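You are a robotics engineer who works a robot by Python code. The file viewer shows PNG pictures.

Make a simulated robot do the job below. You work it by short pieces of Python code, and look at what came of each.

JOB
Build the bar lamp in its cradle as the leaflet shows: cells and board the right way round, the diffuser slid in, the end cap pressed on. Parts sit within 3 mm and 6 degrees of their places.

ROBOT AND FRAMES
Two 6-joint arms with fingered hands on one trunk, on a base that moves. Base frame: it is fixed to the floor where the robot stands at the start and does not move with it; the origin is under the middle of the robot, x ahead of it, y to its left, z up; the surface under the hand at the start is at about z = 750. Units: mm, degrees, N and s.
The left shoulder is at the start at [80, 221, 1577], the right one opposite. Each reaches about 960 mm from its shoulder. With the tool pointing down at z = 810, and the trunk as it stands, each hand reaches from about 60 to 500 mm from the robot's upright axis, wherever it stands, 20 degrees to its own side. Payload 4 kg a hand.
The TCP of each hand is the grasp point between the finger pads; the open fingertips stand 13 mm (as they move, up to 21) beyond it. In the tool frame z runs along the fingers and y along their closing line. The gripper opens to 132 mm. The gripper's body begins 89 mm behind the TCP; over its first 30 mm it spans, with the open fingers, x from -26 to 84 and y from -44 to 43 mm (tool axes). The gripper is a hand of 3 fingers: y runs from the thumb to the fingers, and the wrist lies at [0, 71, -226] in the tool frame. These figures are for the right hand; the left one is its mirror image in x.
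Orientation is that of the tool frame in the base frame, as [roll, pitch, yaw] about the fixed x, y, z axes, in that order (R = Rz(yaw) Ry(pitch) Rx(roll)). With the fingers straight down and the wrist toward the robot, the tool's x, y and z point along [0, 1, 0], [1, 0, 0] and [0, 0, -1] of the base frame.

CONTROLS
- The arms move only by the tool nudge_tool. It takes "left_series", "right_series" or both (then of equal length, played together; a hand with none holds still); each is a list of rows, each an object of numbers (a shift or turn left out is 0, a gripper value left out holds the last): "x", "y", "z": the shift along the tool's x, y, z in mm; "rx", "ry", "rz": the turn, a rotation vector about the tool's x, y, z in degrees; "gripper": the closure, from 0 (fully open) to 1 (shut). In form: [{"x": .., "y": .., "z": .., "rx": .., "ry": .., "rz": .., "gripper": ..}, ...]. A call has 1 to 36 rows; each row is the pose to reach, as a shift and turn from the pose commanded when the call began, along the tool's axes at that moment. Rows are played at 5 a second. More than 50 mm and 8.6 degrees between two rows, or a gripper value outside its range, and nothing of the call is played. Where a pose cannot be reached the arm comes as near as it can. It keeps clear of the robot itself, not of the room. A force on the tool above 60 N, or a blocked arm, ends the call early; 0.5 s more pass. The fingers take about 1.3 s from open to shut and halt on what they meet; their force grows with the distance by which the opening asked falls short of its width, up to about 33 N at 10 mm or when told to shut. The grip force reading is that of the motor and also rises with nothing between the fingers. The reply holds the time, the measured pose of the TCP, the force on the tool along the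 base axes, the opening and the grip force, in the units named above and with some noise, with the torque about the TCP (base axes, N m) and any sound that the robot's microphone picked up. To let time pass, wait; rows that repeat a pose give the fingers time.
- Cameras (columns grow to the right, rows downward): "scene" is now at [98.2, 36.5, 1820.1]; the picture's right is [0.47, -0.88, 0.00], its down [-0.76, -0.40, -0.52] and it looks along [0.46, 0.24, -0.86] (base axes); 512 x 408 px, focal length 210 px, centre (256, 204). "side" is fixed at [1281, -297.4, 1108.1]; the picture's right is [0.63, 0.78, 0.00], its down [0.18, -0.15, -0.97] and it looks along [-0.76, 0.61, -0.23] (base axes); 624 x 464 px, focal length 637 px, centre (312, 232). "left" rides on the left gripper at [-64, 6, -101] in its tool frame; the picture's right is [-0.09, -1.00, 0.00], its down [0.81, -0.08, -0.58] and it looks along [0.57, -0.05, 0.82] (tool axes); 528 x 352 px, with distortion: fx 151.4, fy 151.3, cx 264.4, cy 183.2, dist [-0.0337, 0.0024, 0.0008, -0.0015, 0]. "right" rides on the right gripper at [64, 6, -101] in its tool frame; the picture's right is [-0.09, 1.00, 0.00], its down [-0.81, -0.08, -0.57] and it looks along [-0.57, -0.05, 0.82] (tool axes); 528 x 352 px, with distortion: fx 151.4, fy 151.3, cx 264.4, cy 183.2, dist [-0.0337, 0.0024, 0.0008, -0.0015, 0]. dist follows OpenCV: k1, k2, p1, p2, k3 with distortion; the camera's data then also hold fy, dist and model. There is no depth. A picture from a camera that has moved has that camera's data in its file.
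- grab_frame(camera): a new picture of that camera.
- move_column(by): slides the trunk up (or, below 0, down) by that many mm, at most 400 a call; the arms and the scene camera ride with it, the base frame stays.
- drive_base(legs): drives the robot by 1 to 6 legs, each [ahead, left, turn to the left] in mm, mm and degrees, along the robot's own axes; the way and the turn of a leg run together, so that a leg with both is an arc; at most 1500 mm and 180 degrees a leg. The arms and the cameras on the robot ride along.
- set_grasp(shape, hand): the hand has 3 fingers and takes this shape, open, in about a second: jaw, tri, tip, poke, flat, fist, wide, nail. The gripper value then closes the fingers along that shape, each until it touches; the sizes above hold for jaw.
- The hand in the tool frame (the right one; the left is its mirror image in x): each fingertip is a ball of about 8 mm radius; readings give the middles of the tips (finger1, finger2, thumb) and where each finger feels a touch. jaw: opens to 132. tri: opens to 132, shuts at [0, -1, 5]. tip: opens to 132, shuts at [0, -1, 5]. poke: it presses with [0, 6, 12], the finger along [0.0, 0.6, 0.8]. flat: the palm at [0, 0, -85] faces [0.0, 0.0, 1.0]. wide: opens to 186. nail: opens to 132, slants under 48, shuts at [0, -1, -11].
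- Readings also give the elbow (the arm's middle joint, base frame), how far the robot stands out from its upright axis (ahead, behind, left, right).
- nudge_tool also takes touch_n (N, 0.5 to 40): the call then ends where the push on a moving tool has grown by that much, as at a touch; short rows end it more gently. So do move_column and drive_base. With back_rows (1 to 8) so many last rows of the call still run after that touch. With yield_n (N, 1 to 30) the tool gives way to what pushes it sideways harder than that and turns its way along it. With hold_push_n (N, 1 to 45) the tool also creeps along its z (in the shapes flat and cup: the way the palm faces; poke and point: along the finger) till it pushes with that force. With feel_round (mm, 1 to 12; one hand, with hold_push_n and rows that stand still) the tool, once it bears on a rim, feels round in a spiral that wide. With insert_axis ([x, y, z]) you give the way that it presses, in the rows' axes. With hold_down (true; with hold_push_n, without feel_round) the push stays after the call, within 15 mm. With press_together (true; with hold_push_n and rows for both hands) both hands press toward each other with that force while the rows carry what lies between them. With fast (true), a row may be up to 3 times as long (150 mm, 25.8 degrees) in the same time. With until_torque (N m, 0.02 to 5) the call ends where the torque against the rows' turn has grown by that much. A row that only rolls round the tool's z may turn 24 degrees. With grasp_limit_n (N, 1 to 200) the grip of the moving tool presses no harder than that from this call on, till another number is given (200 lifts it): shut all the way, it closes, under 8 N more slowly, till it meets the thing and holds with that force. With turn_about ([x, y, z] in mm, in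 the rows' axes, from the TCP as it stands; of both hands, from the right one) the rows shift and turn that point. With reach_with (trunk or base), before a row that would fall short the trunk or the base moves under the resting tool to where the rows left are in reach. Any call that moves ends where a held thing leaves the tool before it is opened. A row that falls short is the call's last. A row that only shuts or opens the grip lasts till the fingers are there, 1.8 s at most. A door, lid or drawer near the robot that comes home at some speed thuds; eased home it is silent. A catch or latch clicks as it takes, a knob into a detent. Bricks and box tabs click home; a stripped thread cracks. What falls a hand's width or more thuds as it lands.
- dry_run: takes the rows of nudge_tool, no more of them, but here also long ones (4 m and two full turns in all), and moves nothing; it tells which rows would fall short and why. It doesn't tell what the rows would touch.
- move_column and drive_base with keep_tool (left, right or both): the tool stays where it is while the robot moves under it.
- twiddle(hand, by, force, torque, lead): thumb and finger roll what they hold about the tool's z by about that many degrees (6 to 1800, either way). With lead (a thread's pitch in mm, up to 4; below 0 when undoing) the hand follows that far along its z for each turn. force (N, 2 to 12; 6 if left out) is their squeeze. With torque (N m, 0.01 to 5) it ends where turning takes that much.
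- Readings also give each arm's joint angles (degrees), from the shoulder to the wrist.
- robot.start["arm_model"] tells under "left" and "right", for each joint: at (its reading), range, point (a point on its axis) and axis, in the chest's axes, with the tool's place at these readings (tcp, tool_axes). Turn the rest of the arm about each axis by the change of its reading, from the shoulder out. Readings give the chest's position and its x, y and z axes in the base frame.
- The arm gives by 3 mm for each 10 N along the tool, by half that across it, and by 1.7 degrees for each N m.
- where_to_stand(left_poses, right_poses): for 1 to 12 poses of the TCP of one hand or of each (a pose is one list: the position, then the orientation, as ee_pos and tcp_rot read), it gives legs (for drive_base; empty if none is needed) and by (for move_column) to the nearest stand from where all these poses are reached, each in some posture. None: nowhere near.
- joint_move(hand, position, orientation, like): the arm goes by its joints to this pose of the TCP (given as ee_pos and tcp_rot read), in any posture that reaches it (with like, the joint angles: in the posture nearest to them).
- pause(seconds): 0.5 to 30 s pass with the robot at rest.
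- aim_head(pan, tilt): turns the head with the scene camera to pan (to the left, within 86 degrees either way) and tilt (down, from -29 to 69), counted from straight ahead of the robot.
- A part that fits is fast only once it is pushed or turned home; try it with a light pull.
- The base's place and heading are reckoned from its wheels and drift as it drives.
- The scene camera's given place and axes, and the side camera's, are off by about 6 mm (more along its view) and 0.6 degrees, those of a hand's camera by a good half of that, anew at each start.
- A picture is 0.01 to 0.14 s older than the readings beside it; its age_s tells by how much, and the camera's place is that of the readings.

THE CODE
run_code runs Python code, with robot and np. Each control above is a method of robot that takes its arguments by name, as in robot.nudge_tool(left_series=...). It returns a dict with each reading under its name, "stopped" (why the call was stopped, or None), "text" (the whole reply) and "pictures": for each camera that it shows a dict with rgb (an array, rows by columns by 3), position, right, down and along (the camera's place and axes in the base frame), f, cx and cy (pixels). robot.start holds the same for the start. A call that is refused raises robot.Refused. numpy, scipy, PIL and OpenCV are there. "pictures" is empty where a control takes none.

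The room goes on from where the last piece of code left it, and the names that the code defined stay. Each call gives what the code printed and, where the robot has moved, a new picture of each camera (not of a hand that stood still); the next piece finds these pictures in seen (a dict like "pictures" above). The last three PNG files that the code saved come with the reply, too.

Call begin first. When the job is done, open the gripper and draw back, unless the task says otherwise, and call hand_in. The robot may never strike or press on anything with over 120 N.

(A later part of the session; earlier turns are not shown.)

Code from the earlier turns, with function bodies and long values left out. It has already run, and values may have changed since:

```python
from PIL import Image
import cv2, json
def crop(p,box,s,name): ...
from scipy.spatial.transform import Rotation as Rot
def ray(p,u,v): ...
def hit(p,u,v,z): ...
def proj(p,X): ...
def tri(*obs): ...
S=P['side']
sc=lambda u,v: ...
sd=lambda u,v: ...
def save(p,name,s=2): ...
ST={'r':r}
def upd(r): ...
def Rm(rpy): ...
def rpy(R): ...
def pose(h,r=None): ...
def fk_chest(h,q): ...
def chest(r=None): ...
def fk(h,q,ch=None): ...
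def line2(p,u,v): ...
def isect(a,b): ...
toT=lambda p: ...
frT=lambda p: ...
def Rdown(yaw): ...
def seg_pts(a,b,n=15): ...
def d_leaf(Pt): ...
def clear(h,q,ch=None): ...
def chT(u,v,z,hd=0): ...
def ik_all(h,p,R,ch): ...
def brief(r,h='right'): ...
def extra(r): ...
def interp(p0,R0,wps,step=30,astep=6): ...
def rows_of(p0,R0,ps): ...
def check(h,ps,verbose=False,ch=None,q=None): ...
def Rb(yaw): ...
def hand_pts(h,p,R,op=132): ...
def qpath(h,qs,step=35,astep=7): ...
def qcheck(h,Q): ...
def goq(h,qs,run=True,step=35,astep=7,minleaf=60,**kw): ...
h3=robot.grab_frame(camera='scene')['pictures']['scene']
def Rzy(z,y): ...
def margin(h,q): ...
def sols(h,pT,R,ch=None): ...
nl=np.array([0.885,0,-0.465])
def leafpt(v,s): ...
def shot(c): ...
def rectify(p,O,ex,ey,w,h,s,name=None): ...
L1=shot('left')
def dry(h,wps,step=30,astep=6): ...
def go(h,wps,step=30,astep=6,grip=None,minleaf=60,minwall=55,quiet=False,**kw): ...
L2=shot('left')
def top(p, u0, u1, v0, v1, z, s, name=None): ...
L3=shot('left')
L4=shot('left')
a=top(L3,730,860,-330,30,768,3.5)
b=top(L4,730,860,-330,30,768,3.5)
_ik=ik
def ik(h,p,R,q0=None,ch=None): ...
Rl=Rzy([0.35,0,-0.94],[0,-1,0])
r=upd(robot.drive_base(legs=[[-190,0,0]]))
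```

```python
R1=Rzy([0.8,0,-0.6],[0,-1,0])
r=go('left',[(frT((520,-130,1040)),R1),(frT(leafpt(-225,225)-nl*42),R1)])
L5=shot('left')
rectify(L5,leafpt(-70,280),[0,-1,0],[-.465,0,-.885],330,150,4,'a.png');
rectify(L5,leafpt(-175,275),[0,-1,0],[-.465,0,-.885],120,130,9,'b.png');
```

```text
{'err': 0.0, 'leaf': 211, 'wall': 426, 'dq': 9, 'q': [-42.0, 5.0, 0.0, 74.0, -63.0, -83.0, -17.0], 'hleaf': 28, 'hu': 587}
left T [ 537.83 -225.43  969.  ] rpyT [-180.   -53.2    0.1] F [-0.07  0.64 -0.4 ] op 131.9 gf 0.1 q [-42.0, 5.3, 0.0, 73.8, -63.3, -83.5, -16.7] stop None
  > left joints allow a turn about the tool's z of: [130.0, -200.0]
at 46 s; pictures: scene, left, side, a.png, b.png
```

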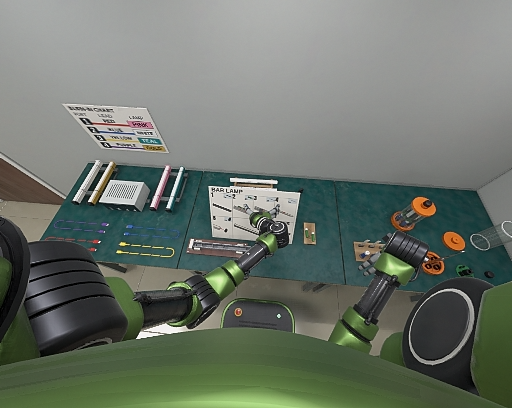

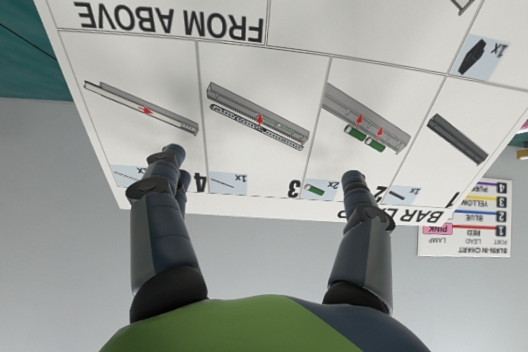

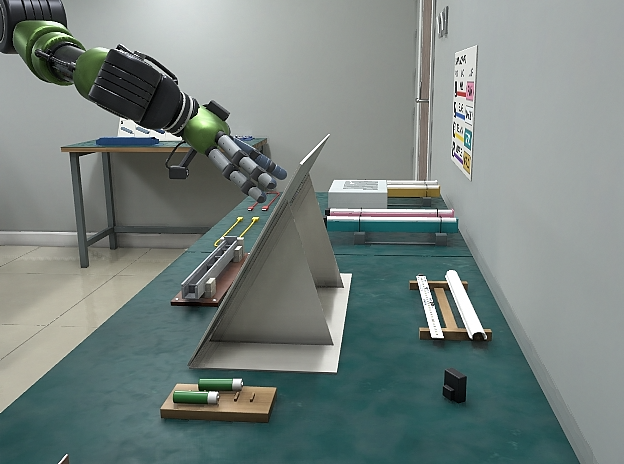

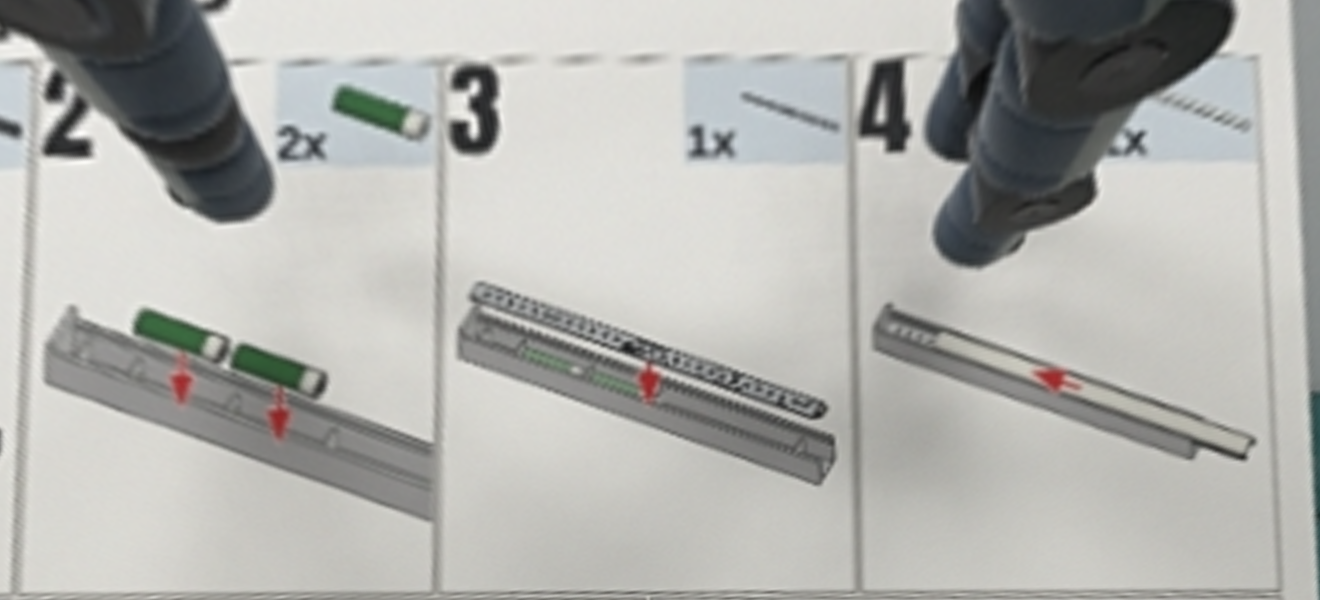

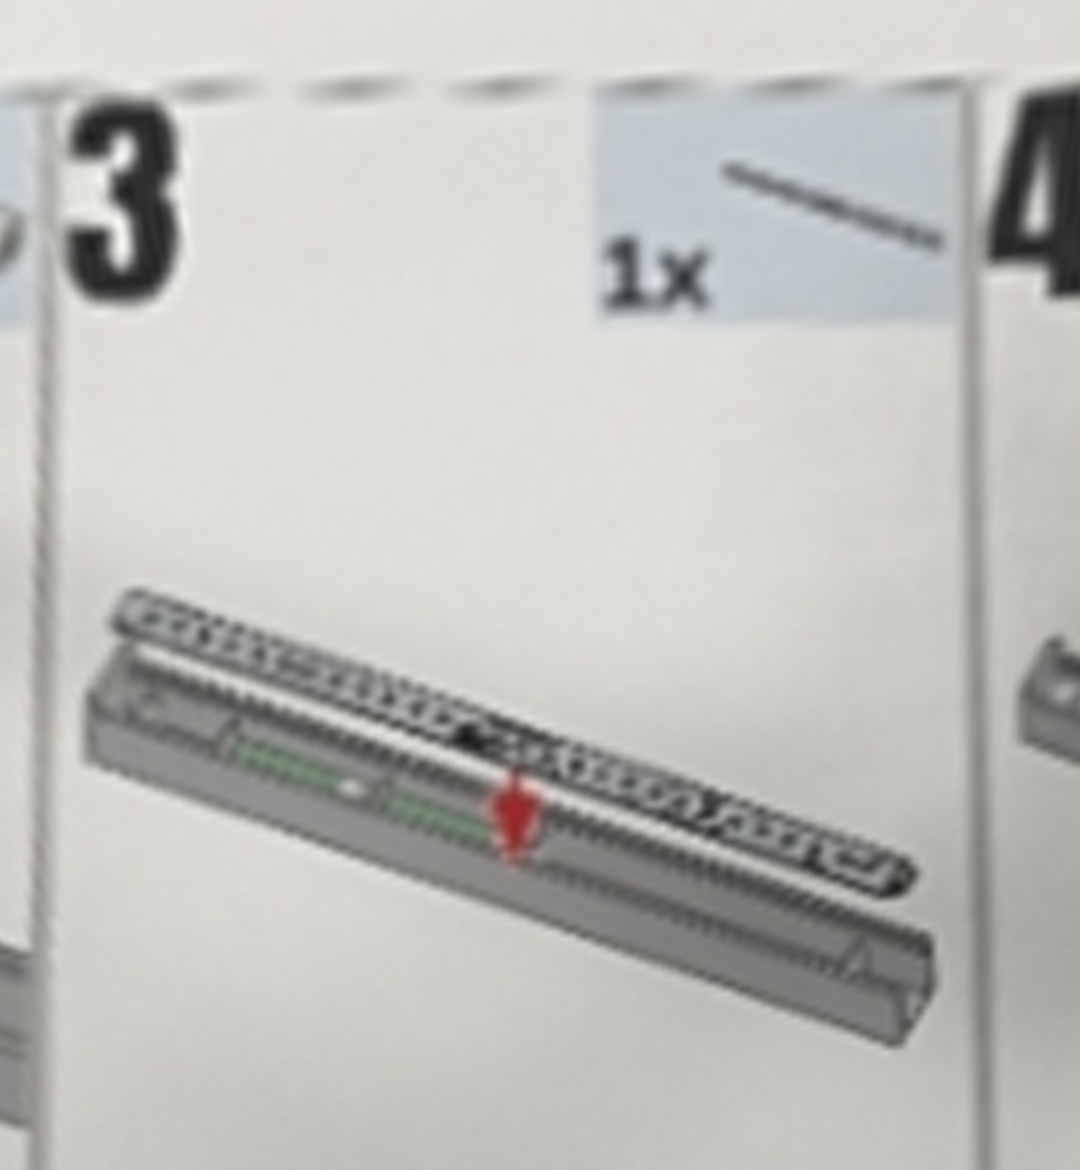

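```python
def stack(ims,mode=cv2.MOTION_HOMOGRAPHY):
    g0=cv2.cvtColor(ims[0],cv2.COLOR_RGB2GRAY).astype(np.float32); acc=[ims[0].astype(np.float32)]
    for im in ims[1:]:
        g=cv2.cvtColor(im,cv2.COLOR_RGB2GRAY).astype(np.float32)
        sh,_=cv2.phaseCorrelate(cv2.GaussianBlur(g0,(0,0),3),cv2.GaussianBlur(g,(0,0),3),cv2.createHanningWindow(g.shape[::-1],cv2.CV_32F))
        W=np.eye(3,dtype=np.float32); W[0,2],W[1,2]=sh
        try: _,W=cv2.findTransformECC(g0,g,W,mode,(3,100,1e-6),None,9)
        except Exception as e: print('ecc fail'); continue
        acc.append(cv2.warpPerspective(im.astype(np.float32),W,g.shape[::-1],flags=cv2.INTER_LINEAR+cv2.WARP_INVERSE_MAP,borderMode=cv2.BORDER_REPLICATE))
    return np.mean(acc,0)
def sharp(a,sig,k): return np.clip(a+k*(a-cv2.GaussianBlur(a,(0,0),sig)),0,255).astype(np.uint8)
LS=[L5]
for dv,ds,ang in [(-8,8,8),(-12,16,14),(0,22,5),(6,15,-6),(-5,25,-12),(-10,10,0)]:
    go('left',[(frT(leafpt(-225+dv,225+ds)-nl*(44)),R1@Rot.from_euler('z',ang,degrees=True).as_matrix())],quiet=True); LS.append(shot('left'))
ims=[rectify(p,leafpt(-178,228),[0,-1,0],[-.465,0,-.885],108,70,11) for p in LS]
Image.fromarray(sharp(stack(ims),7,1.5)).save('a.png')
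r=go('left',[(frT(leafpt(-240,130)-nl*50),R1)])
L6=shot('left')
rectify(L6,leafpt(20,150),[0,-1,0],[-.465,0,-.885],420,150,3,'b.png');
```

```text
> left joints allow a turn about the tool's z of: [120.0, -210.0]
  > left joints allow a turn about the tool's z of: [120.0, -220.0]
  > left joints allow a turn about the tool's z of: [130.0, -210.0]
  > left joints allow a turn about the tool's z of: [130.0, -200.0]
  > left joints allow a turn about the tool's z of: [140.0, -190.0]
  > left joints allow a turn about the tool's z of: [130.0, -200.0]
{'err': 0.0, 'leaf': 214, 'wall': 523, 'dq': 6, 'q': [-49.0, 7.0, 0.0, 57.0, -63.0, -82.0, -0.0], 'hleaf': 30, 'hu': 548}
left T [ 485.43 -239.64  890.1 ] rpyT [-179.7  -53.1   -0.2] F [ 0.42 -0.28 -0.1 ] op 131.9 gf 0.2 q [-49.2, 6.9, 0.0, 57.3, -63.1, -83.0, -0.3] stop None
  > left joints allow a turn about the tool's z of: [140.0, -180.0]
at 52 s; pictures: scene, left, side, a.png, b.png
```

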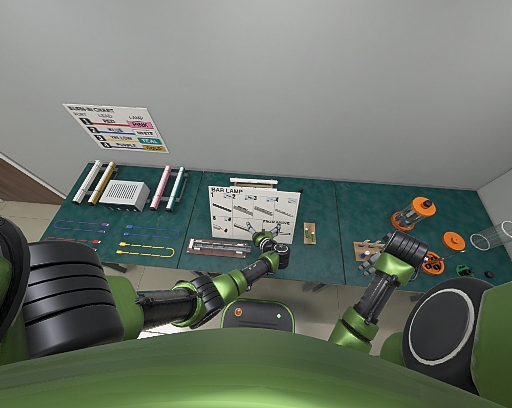

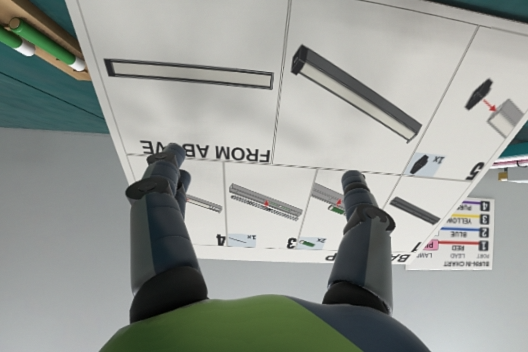

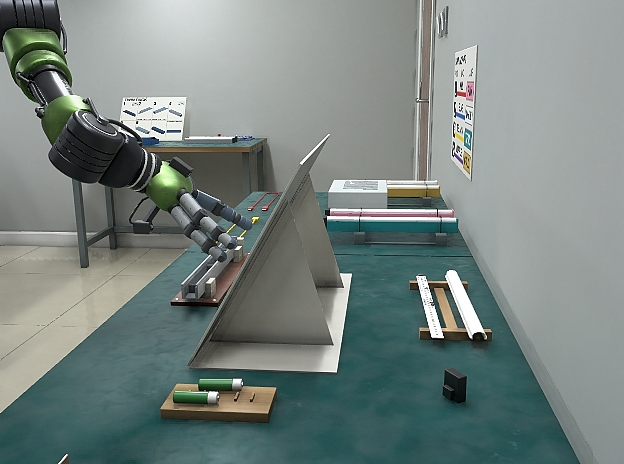

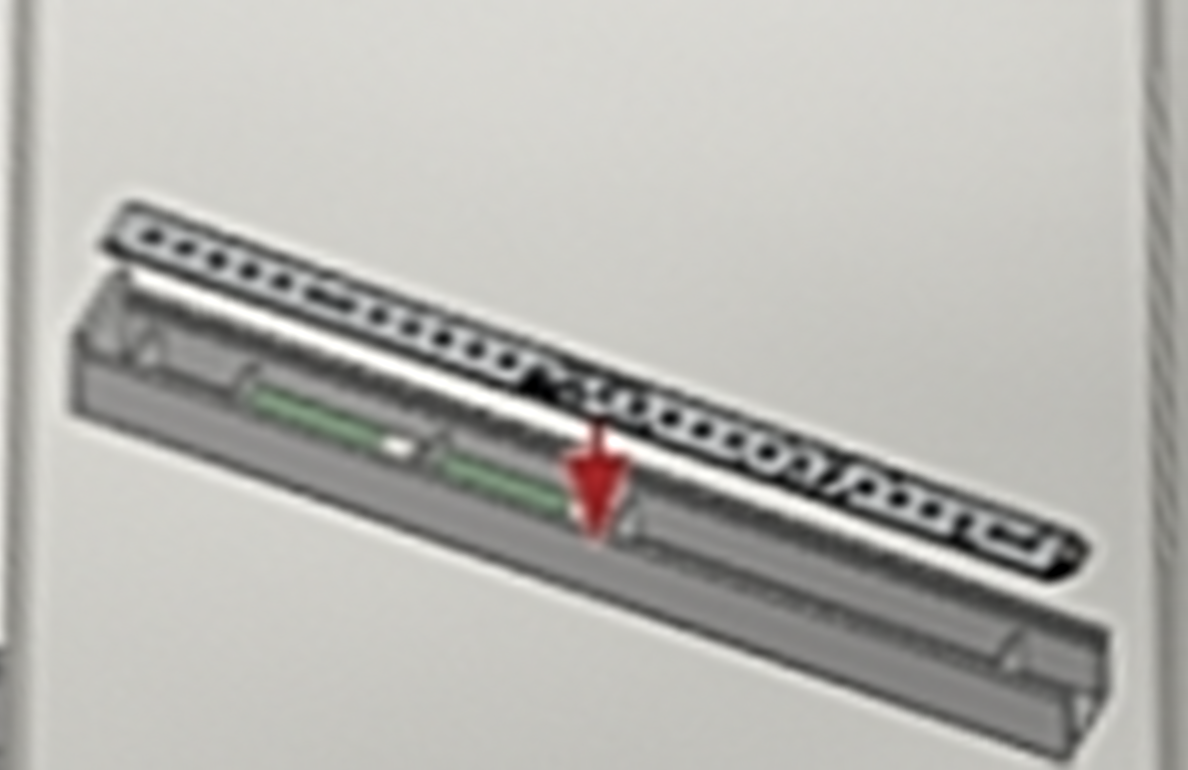

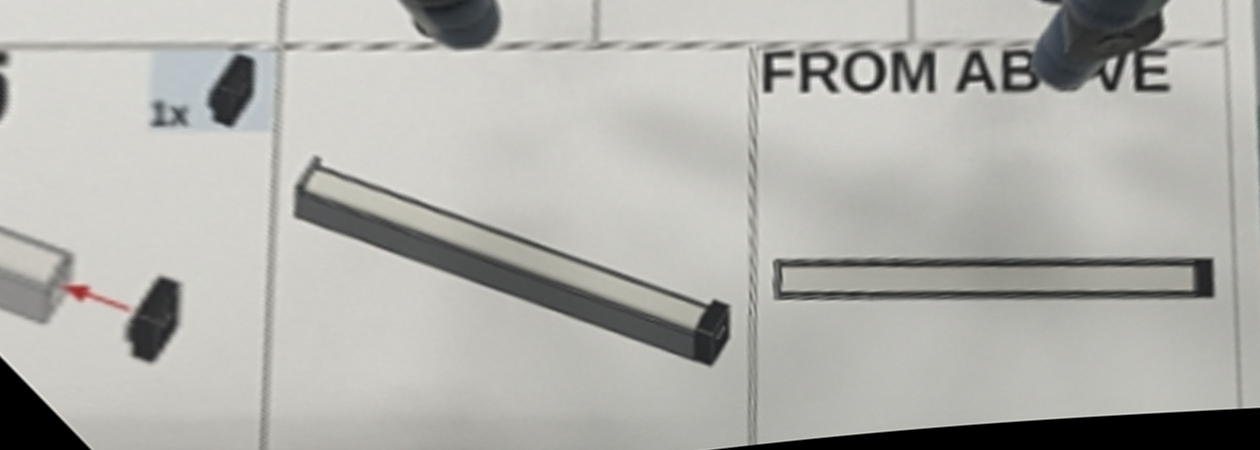

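```python
_extra=extra
def extra(r):
    for l in r['text'].split('\n'):
        k=l.split(':')[0]
        if k in ('time_s','trunk travel left (down, up)','robot x, y, heading','stands out','chest position','chest axes','head pan, tilt') or 'joints allow' in k: continue
        if k.startswith(('left_','right_')) and k.split('_',1)[1] in ('ee_pos','tcp_rot','ft_force','ft_torque','opening','grip_force','shape','fingertips','joint angles','elbow'): continue
        print('  >',l)
r=go('left',[(frT((450,-160,890)),Rdown(-90)),(frT((445,-120,825)),Rdown(-90))])
H1=shot('left')
r=go('left',[(frT((445,-20,825)),Rdown(-90))],quiet=True); H2=shot('left')
r=go('left',[(frT((445,80,825)),Rdown(-90))]); H3=shot('left')
Image.fromarray(np.vstack([top(p,360,460,-200,160,783,3.6) for p in (H1,H2,H3)])).save('a.png')
```

```text
{'err': 0.0, 'leaf': 135, 'wall': 460, 'dq': 9, 'q': [-23.0, 13.0, 0.0, 53.0, -36.0, -85.0, -58.0], 'hleaf': 27, 'hu': 507}
left T [ 443.71 -121.83  824.4 ] rpyT [179.6  -0.1  -0.2] F [-0.35 -0.78  0.3 ] op 131.9 gf 0.1 q [-23.1, 12.4, 0.0, 54.9, -36.1, -85.9, -58.5] stop None
{'err': 0.0, 'leaf': 134, 'wall': 463, 'dq': 4, 'q': [5.0, 8.0, 0.0, 61.0, -43.0, -70.0, -80.0], 'hleaf': 27, 'hu': 473}
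left T [445.27  80.26 824.7 ] rpyT [-179.9    0.     0.2] F [-0.64  0.07  0.4 ] op 131.9 gf 0.1 q [5.3, 6.8, 0.0, 62.1, -42.9, -70.7, -79.8] stop None
at 58 s; pictures: scene, left, side, a.png
```

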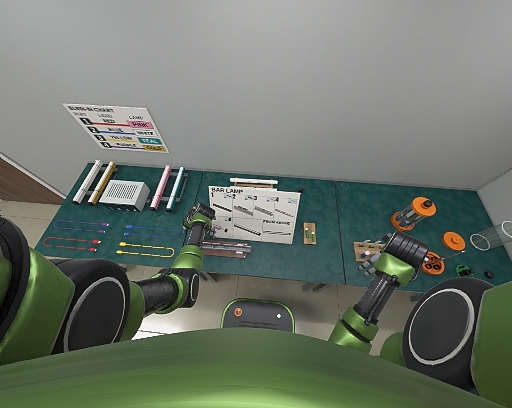

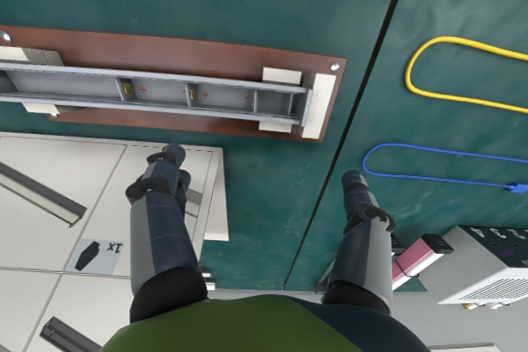

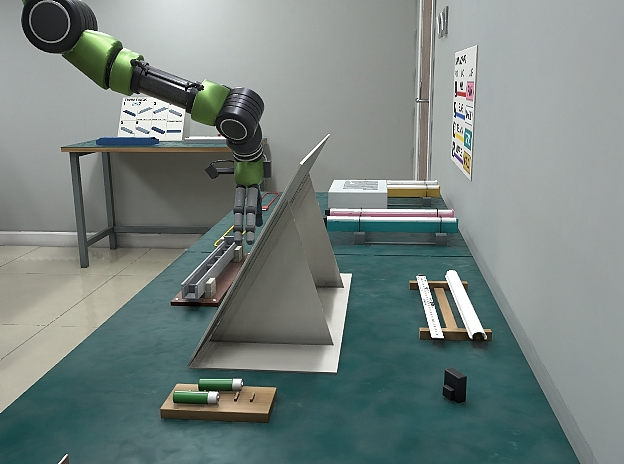

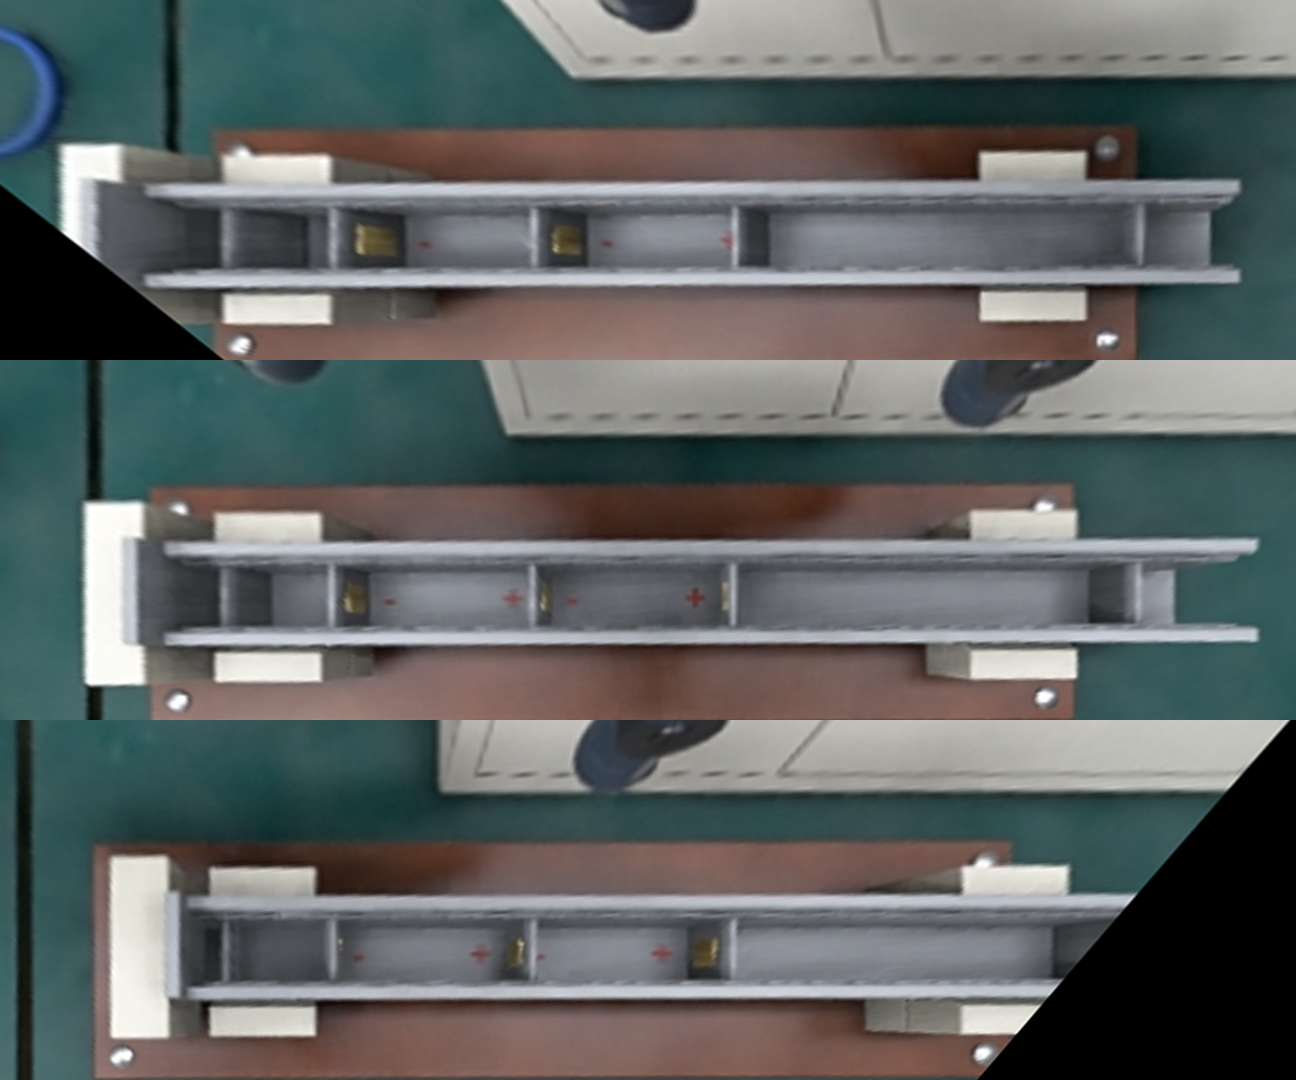

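```python
def triP(*obs):  # (pic, table-frame point on ray)
    A=np.zeros((3,3));b=np.zeros(3);R=[]
    for p,X in obs:
        o=toT(p['position']);d=np.array(X)-o;d/=np.linalg.norm(d);M=np.eye(3)-np.outer(d,d);A+=M;b+=M@o;R.append((o,M))
    X=np.linalg.solve(A,b); return X,[round(float(np.linalg.norm(M@(X-o))),1) for o,M in R]
def hp(i,x,y): return ((H1,H2,H3)[i],(460-(y-360*i)/3.6,160-x/3.6,783))
print('plus2',triP(hp(0,727,241),hp(1,695,598),hp(2,661,954)))
print('plus1',triP(hp(1,513,598),hp(2,480,954)))
print('minus1',triP(hp(0,425,245),hp(1,390,602),hp(2,358,958)))
print('screw NL',triP(hp(0,241,345),hp(1,178,701),hp(2,122,1056)))
print('screw NR',triP(hp(0,1107,341),hp(1,1046,697),hp(2,984,1054)))
print('rim near right end',triP(hp(0,1239,281),hp(1,1258,641)))
print('rim far right end',triP(hp(0,1240,181),hp(1,1258,539)))
print('rim near left end',triP(hp(0,146,287),hp(1,165,645),hp(2,188,998)))
print('floor end',triP(hp(0,1211,240),hp(1,1174,598)))
print('rib end',triP(hp(0,1140,236),hp(1,1140,594)))
for x in [(334,333,333),(534,532,533),(736,734,734),(224,224,225)]: print('rib',triP(hp(0,x[0],237),hp(1,x[1],595),hp(2,x[2],951)))
print('block',triP(hp(0,980,321),hp(1,970,679),hp(2,962,1033)))
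print('endwall top',triP(hp(1,122,645),hp(2,166,995)))
SS=[shot('side') for i in range(6)]
Sm=np.mean([s['rgb'] for s in SS],0).astype(np.uint8)
crop(Sm,(168,255,232,312),16,'a.png'); crop(Sm,(410,310,500,410),11,'b.png')
```

```text
plus2 (array([395.39, -33.54, 768.71]), [0.9, 0.3, 1.2])
plus1 (array([395.87,  21.87, 768.55]), [0.7, 0.7])
minus1 (array([394.18,  59.28, 768.58]), [0.9, 0.3, 1.2])
screw NL (array([362.5 , 136.71, 754.87]), [1.3, 0.4, 1.6])
screw NR (array([ 363.53, -151.73,  754.01]), [1.1, 0.1, 1.1])
rim near right end (array([ 381.85, -181.25,  790.21]), [0.1, 0.1])
rim far right end (array([ 408.6 , -181.75,  789.69]), [0.3, 0.3])
rim near left end (array([381.22, 105.91, 791.1 ]), [1.0, 0.5, 1.4])
floor end (array([ 395.17, -182.19,  766.49]), [0.2, 0.2])
rib end (array([ 394.73, -156.69,  782.94]), [0.3, 0.3])
rib (array([394.92,  67.51, 782.92]), [0.7, 0.2, 0.9])
rib (array([394.92,  12.05, 782.89]), [0.8, 0.3, 0.9])
rib (array([394.95, -44.07, 782.57]), [0.7, 0.2, 0.9])
rib (array([394.87,  97.43, 783.35]), [0.7, 0.2, 0.9])
block (array([ 371.55, -111.76,  779.37]), [0.9, 0.4, 1.3])
endwall top (array([382.01, 109.25, 799.08]), [1.2, 1.2])
at 58 s; pictures: a.png, b.png
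```

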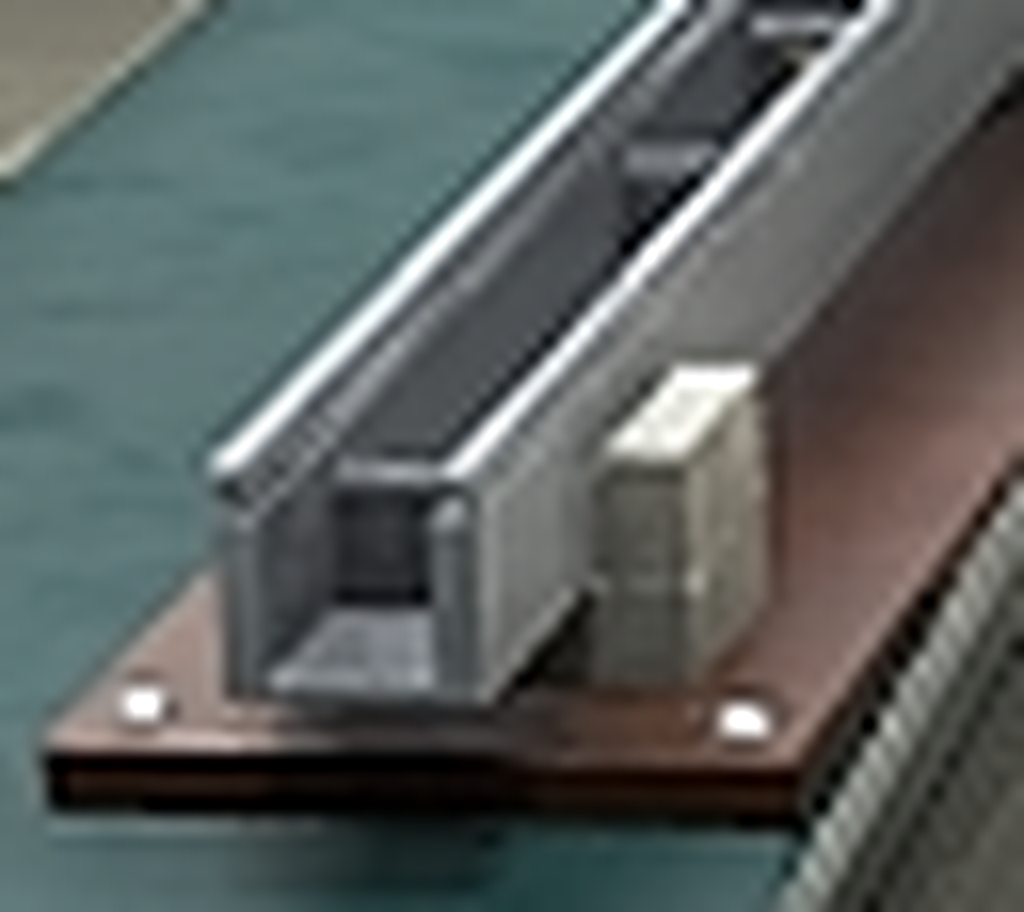

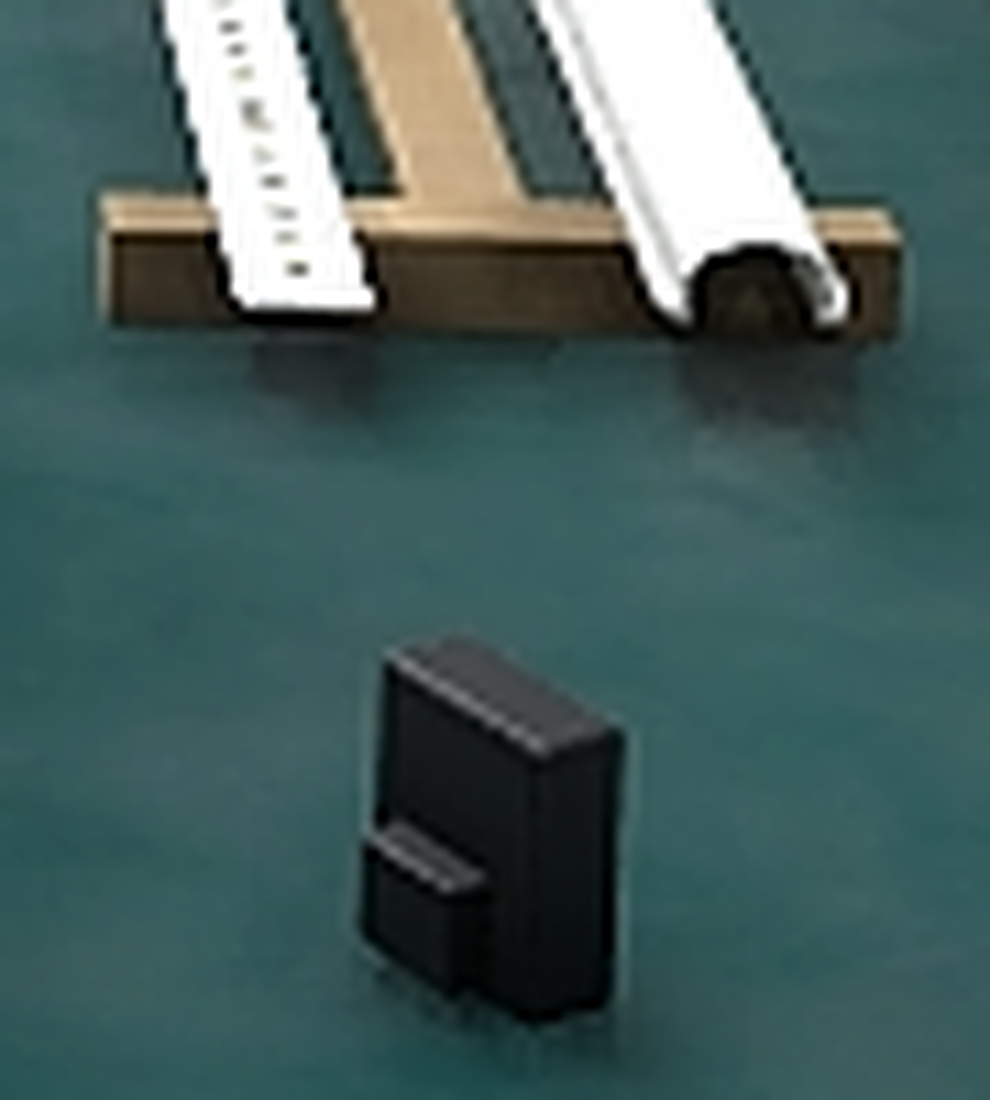

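```python
print('leaflet BL',triP(hp(0,573,77),hp(1,508,434),hp(2,440,792)))
def rp(i,x,y): return ((L3,L4)[i],(860-(y-455*i)/3.5,30-x/3.5,768))
print('board far right',triP(rp(0,1120,262),rp(1,1126,719)))
print('board near right',triP(rp(0,1120,318),rp(1,1126,775)))
print('dot right',triP(rp(0,904,295),rp(1,910,753)))
print('ic',triP(rp(0,648,285),rp(1,655,744)))
print('ic2',triP(rp(0,405,293),rp(1,414,752)))
print('dot left',triP(rp(0,226,312),rp(1,235,770)))
print('usb tip',triP(rp(0,154,312),rp(1,159,771)))
print('near left',triP(rp(0,176,342),rp(1,186,799)))
a=top(L2,620,960,-480,200,750,1.7); Image.fromarray(a).save('a.png')
for uv in [(20,161),(330,184),(480,200)]: print(toT(hit(L2,*uv,750)))
for uv in [(470,243),(545,390),(580,455)]: print('side table edge',toT(hit(S,*uv,750)))
crop(S,(460,230,624,464),4,'b.png')
print(toT(S['position']))
# side-camera check of housing end
print(proj(S,frT([[381.8,-181.5,790],[408.6,-181.5,790],[362.5,-151.7,754.5]])), 168+np.array([215,480,142])/16-.5,255+np.array([470,480,703])/16-.5)
```

```text
leaflet BL (array([452.76,  29.43, 750.84]), [0.7, 0.6, 0.9])
board far right (array([ 786.21, -294.71,  764.69]), [0.3, 0.3])
board near right (array([ 769.85, -294.63,  764.76]), [0.3, 0.3])
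dot right (array([ 776.44, -231.68,  764.69]), [0.4, 0.4])
ic (array([ 779.36, -157.23,  764.29]), [0.5, 0.5])
ic2 (array([777.31, -86.33, 763.46]), [0.5, 0.5])
dot left (array([771.85, -33.73, 763.52]), [0.4, 0.4])
usb tip (array([771.  , -13.32, 765.75]), [0.5, 0.5])
near left (array([763.34, -18.85, 762.9 ]), [0.2, 0.2])
[ 890.42 -536.55  750.  ]
[889.84  85.41 750.  ]
[900.73 464.73 750.  ]
side table edge [898.72 304.44 750.  ]
side table edge [ 895.32 -398.75  750.  ]
side table edge [ 896.46 -533.95  750.  ]
[  695.51 -1116.1   1108.1 ]
[[179.12 285.75]
 [195.6  286.33]
 [174.38 300.23]] [180.94 197.5  176.38] [283.88 284.5  298.44]
at 58 s; pictures: a.png, b.png
```

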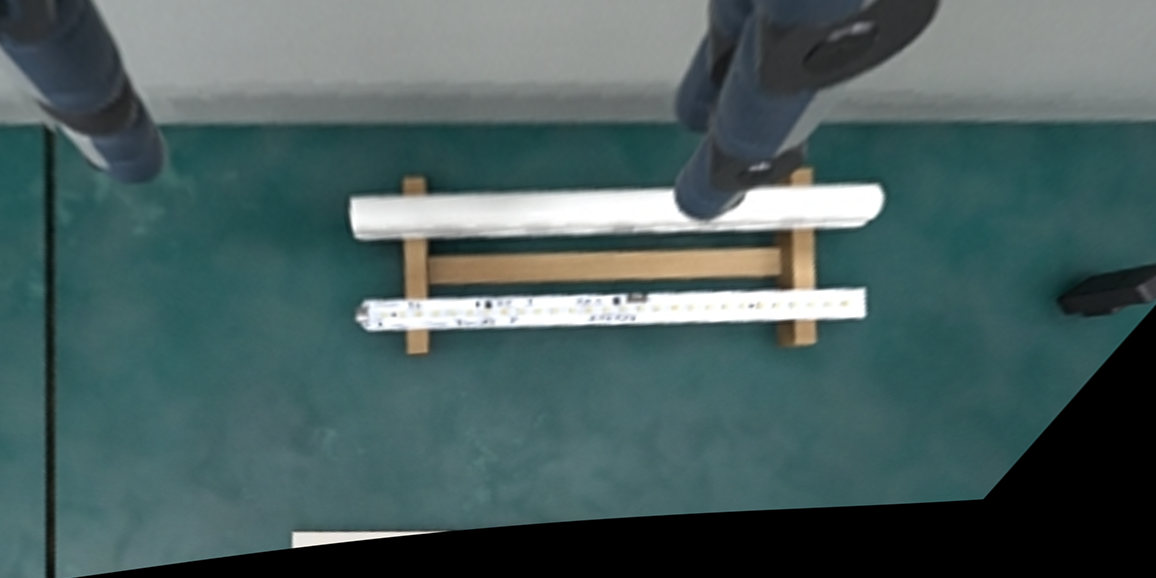

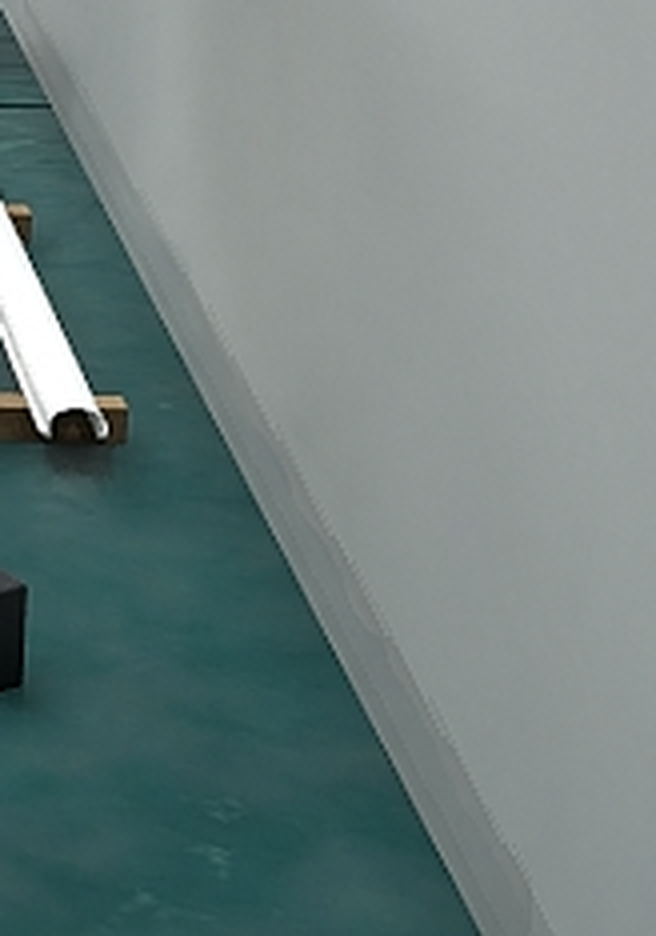

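```python
X,e=tri((S,478,45),(h3,126,139)); print('poster',toT(X),e)
X,e=tri((S,471,181),(h3,160,178)); print('poster',toT(X),e)
X,e=tri((S,329,134),(L1,3,167)) ; 
print('leaf top left',toT(tri((S,329,134),(h3,170+181/6,150+444/6))[0]),'top right',toT(tri((S,300,165),(h3,170+792/6,150+497/6))[0]),toT(tri((S,300,165),(L1,1,166))[0]))
LEAF=dict(a=[453,750.],b=[600,1020.],c=[645,750.])
def d_leaf(Pt):
    a,b,c=[np.array(LEAF[k],float) for k in 'abc']
    def ds(p,a,b):
        t=np.clip(((p-a)@(b-a))/((b-a)@(b-a)),0,1); return np.linalg.norm(p-a-t[:,None]*(b-a),axis=1)
    p=Pt[:,[0,2]]; d=np.minimum(ds(p,a,b),ds(p,a+(b-a)*.8,c))
    dv=np.maximum(0,np.maximum(Pt[:,1]-33,-398-Pt[:,1])); return np.hypot(d,dv)
r=goq('right',[[88,-19,0,131,-12,-74,-140]])
CAL=[H1,H2,H3]
r=go('left',[(frT((400,60,870)),Rdown(-90))],quiet=True); CAL.append(shot('left'))
for pT,yw in [((410,40,860),-135),((395,20,850),-180),((395,-90,850),-180)]:
    r=go('left',[(frT(pT),Rdown(yw))]); CAL.append(shot('left'))
```

```text
poster [ 901.49  371.28 1182.82] [1.7, 1.7]
poster [907.57 344.6  890.65] [10.9, 10.9]
leaf top left [ 608.42   24.09 1016.9 ] top right [ 609.49 -396.81 1015.68] [ 603.84 -380.96 1013.78]
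{'n': 11, 'leaf': 472, 'wall': 634, 'hleaf': 367, 'hz': 1062, 'hu': 360}
right T [  82.1  -796.98 1081.2 ] rpyT [177.6  14.3 146.5] F [-0.35  0.49  0.2 ] op 132.1 gf 0.0 q [88.0, -18.9, 0.0, 131.0, -11.6, -73.8, -140.1] stop None
{'err': 0.0, 'leaf': 189, 'wall': 515, 'dq': 6, 'q': [3.0, -9.0, 0.0, 85.0, -34.0, -50.0, -123.0], 'hleaf': 50, 'hu': 486}
left T [411.25  40.16 859.9 ] rpyT [180.    0.3 -44.9] F [-0.21  0.35 -0.4 ] op 131.9 gf 0.1 q [3.0, -8.6, 0.0, 85.5, -34.1, -50.3, -122.2] stop None
{'err': 38.8, 'leaf': 190, 'wall': 520, 'dq': 10, 'q': [1.0, -13.0, 0.0, 87.0, -10.0, -33.0, -172.0], 'hleaf': 15, 'hu': 490}
Traceback (most recent call last):
  File "code25", line 17, in <module>
    r=go('left',[(frT(pT),Rdown(yw))]); CAL.append(shot('left'))
  File "code15", line 6, in go
    assert c['err']<6 and c['leaf']>=minleaf and c['wall']>=minwall and c['hleaf']>=12 and c['hu']<897,c
           ^^^^^^^^^^^^^^^^^^^^^^^^^^^^^^^^^^^^^^^^^^^^^^^^^^^^^^^^^^^^^^^^^^^^^^^^^^^^^^^^^^^^^^^^^^^
AssertionError: {'err': np.float64(38.8), 'leaf': np.int64(190), 'wall': np.int64(520), 'dq': 10, 'q': array([   1.,  -13.,    0.,   87.,  -10.,  -33., -172.]), 'hleaf': 15, 'hu': 490}
at 65 s; pictures: scene, right, left, side
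```

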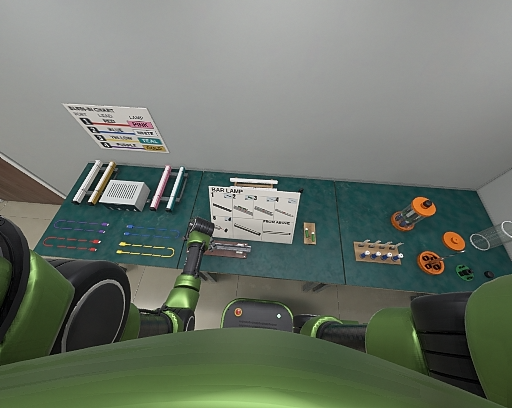

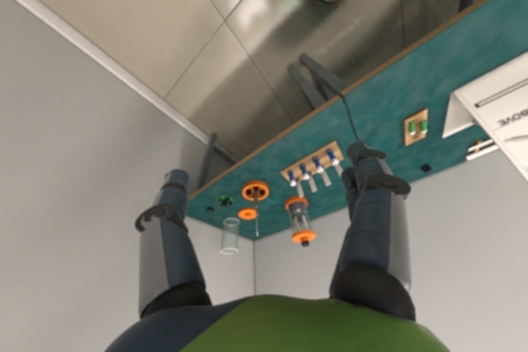

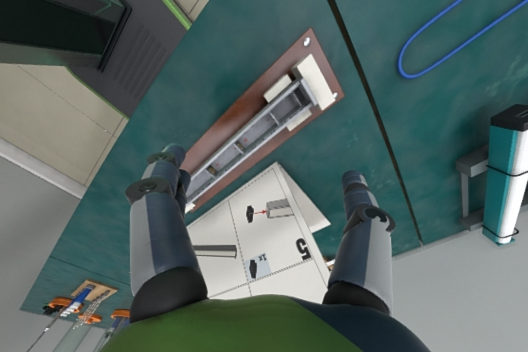

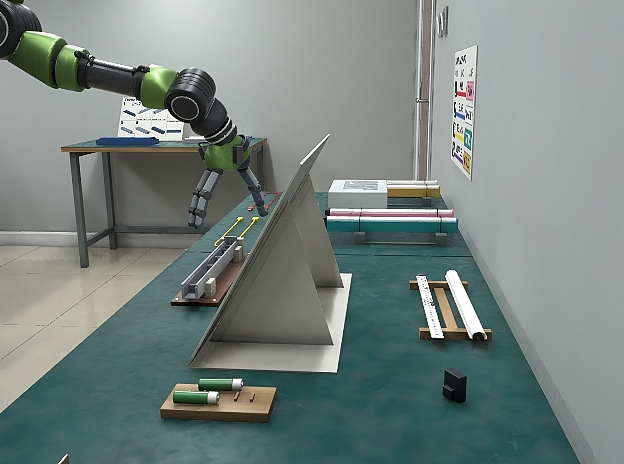

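```python
for pT,yw in [((410,0,860),-90),((400,10,860),-45),((390,60,850),0),((390,-40,850),0),((370,10,860),45),((350,0,840),80),((350,-100,840),80)]:
    r=go('left',[(frT(pT),Rdown(yw))]); CAL.append(shot('left'))
ims=[top(p,340,440,-200,160,768.5,2.2) for p in CAL]
print(len(ims))
if len(ims)%2: ims.append(ims[0]*0)
Image.fromarray(np.hstack([np.vstack(ims[:len(ims)//2]),np.vstack(ims[len(ims)//2:])])).save('a.png')
```

```text
{'err': 0.0, 'leaf': 173, 'wall': 500, 'dq': 7, 'q': [-7.0, -1.0, 0.0, 77.0, -40.0, -84.0, -76.0], 'hleaf': 54, 'hu': 483}
left T [411.68   1.84 859.3 ] rpyT [180.   -0.2  -0.2] F [-1.06  0.35  0.1 ] op 131.9 gf 0.0 q [-7.0, -1.3, 0.0, 78.1, -40.0, -83.9, -76.2] stop None
{'err': 0.0, 'leaf': 163, 'wall': 460, 'dq': 4, 'q': [-2.0, 6.0, 0.0, 70.0, -27.0, -105.0, -44.0], 'hleaf': 27, 'hu': 476}
left T [397.75   8.84 861.7 ] rpyT [179.8  -0.2  45.1] F [-0.49  1.06 -0.8 ] op 131.9 gf 0.1 q [-2.0, 4.4, 0.0, 71.8, -27.1, -105.6, -43.4] stop None
{'err': 0.0, 'leaf': 150, 'wall': 449, 'dq': 4, 'q': [12.0, 10.0, 0.0, 63.0, -8.0, -112.0, -13.0], 'hleaf': 23, 'hu': 480}
left T [390.32  60.25 848.2 ] rpyT [-179.7    0.    90.1] F [-0.35 -0.49  0.5 ] op 131.9 gf 0.1 q [12.0, 9.4, 0.0, 63.2, -8.4, -111.9, -12.4] stop None
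{'err': 0.0, 'leaf': 147, 'wall': 448, 'dq': 4, 'q': [-2.0, 8.0, 0.0, 65.0, 1.0, -113.0, 2.0], 'hleaf': 25, 'hu': 472}
left T [391.67 -41.08 849.7 ] rpyT [179.9   0.1  90. ] F [-0.21 -0.21 -0.2 ] op 131.9 gf 0.0 q [-2.1, 7.5, 0.0, 66.0, 1.4, -113.3, 2.0] stop None
{'err': 0.0, 'leaf': 151, 'wall': 451, 'dq': 4, 'q': [14.0, 2.0, 0.0, 74.0, 21.0, -111.0, 32.0], 'hleaf': 26, 'hu': 473}
left T [369.46  10.11 861.2 ] rpyT [-179.6    0.   134.9] F [-0.49 -0.07 -0.3 ] op 131.9 gf 0.1 q [13.6, 1.6, 0.0, 75.0, 21.0, -111.2, 32.6] stop None
{'err': 0.0, 'leaf': 195, 'wall': 498, 'dq': 4, 'q': [18.0, -5.0, 0.0, 78.0, 35.0, -94.0, 58.0], 'hleaf': 64, 'hu': 447}
left T [348.82   0.64 840.8 ] rpyT [179.9   0.  170.1] F [-0.14  1.41  0.  ] op 131.9 gf 0.1 q [17.5, -5.5, 0.0, 79.0, 34.7, -93.9, 58.3] stop None
{'err': 0.0, 'leaf': 212, 'wall': 548, 'dq': 5, 'q': [-0.0, -7.0, 0.0, 80.0, 40.0, -83.0, 72.0], 'hleaf': 94, 'hu': 437}
left T [349.66 -99.91 839.2 ] rpyT [179.9   0.  170. ] F [-0.64  0.92 -0.2 ] op 131.9 gf 0.1 q [-0.6, -7.5, 0.0, 80.6, 39.6, -83.1, 71.8] stop None
12
at 78 s; pictures: scene, left, side, a.png
```

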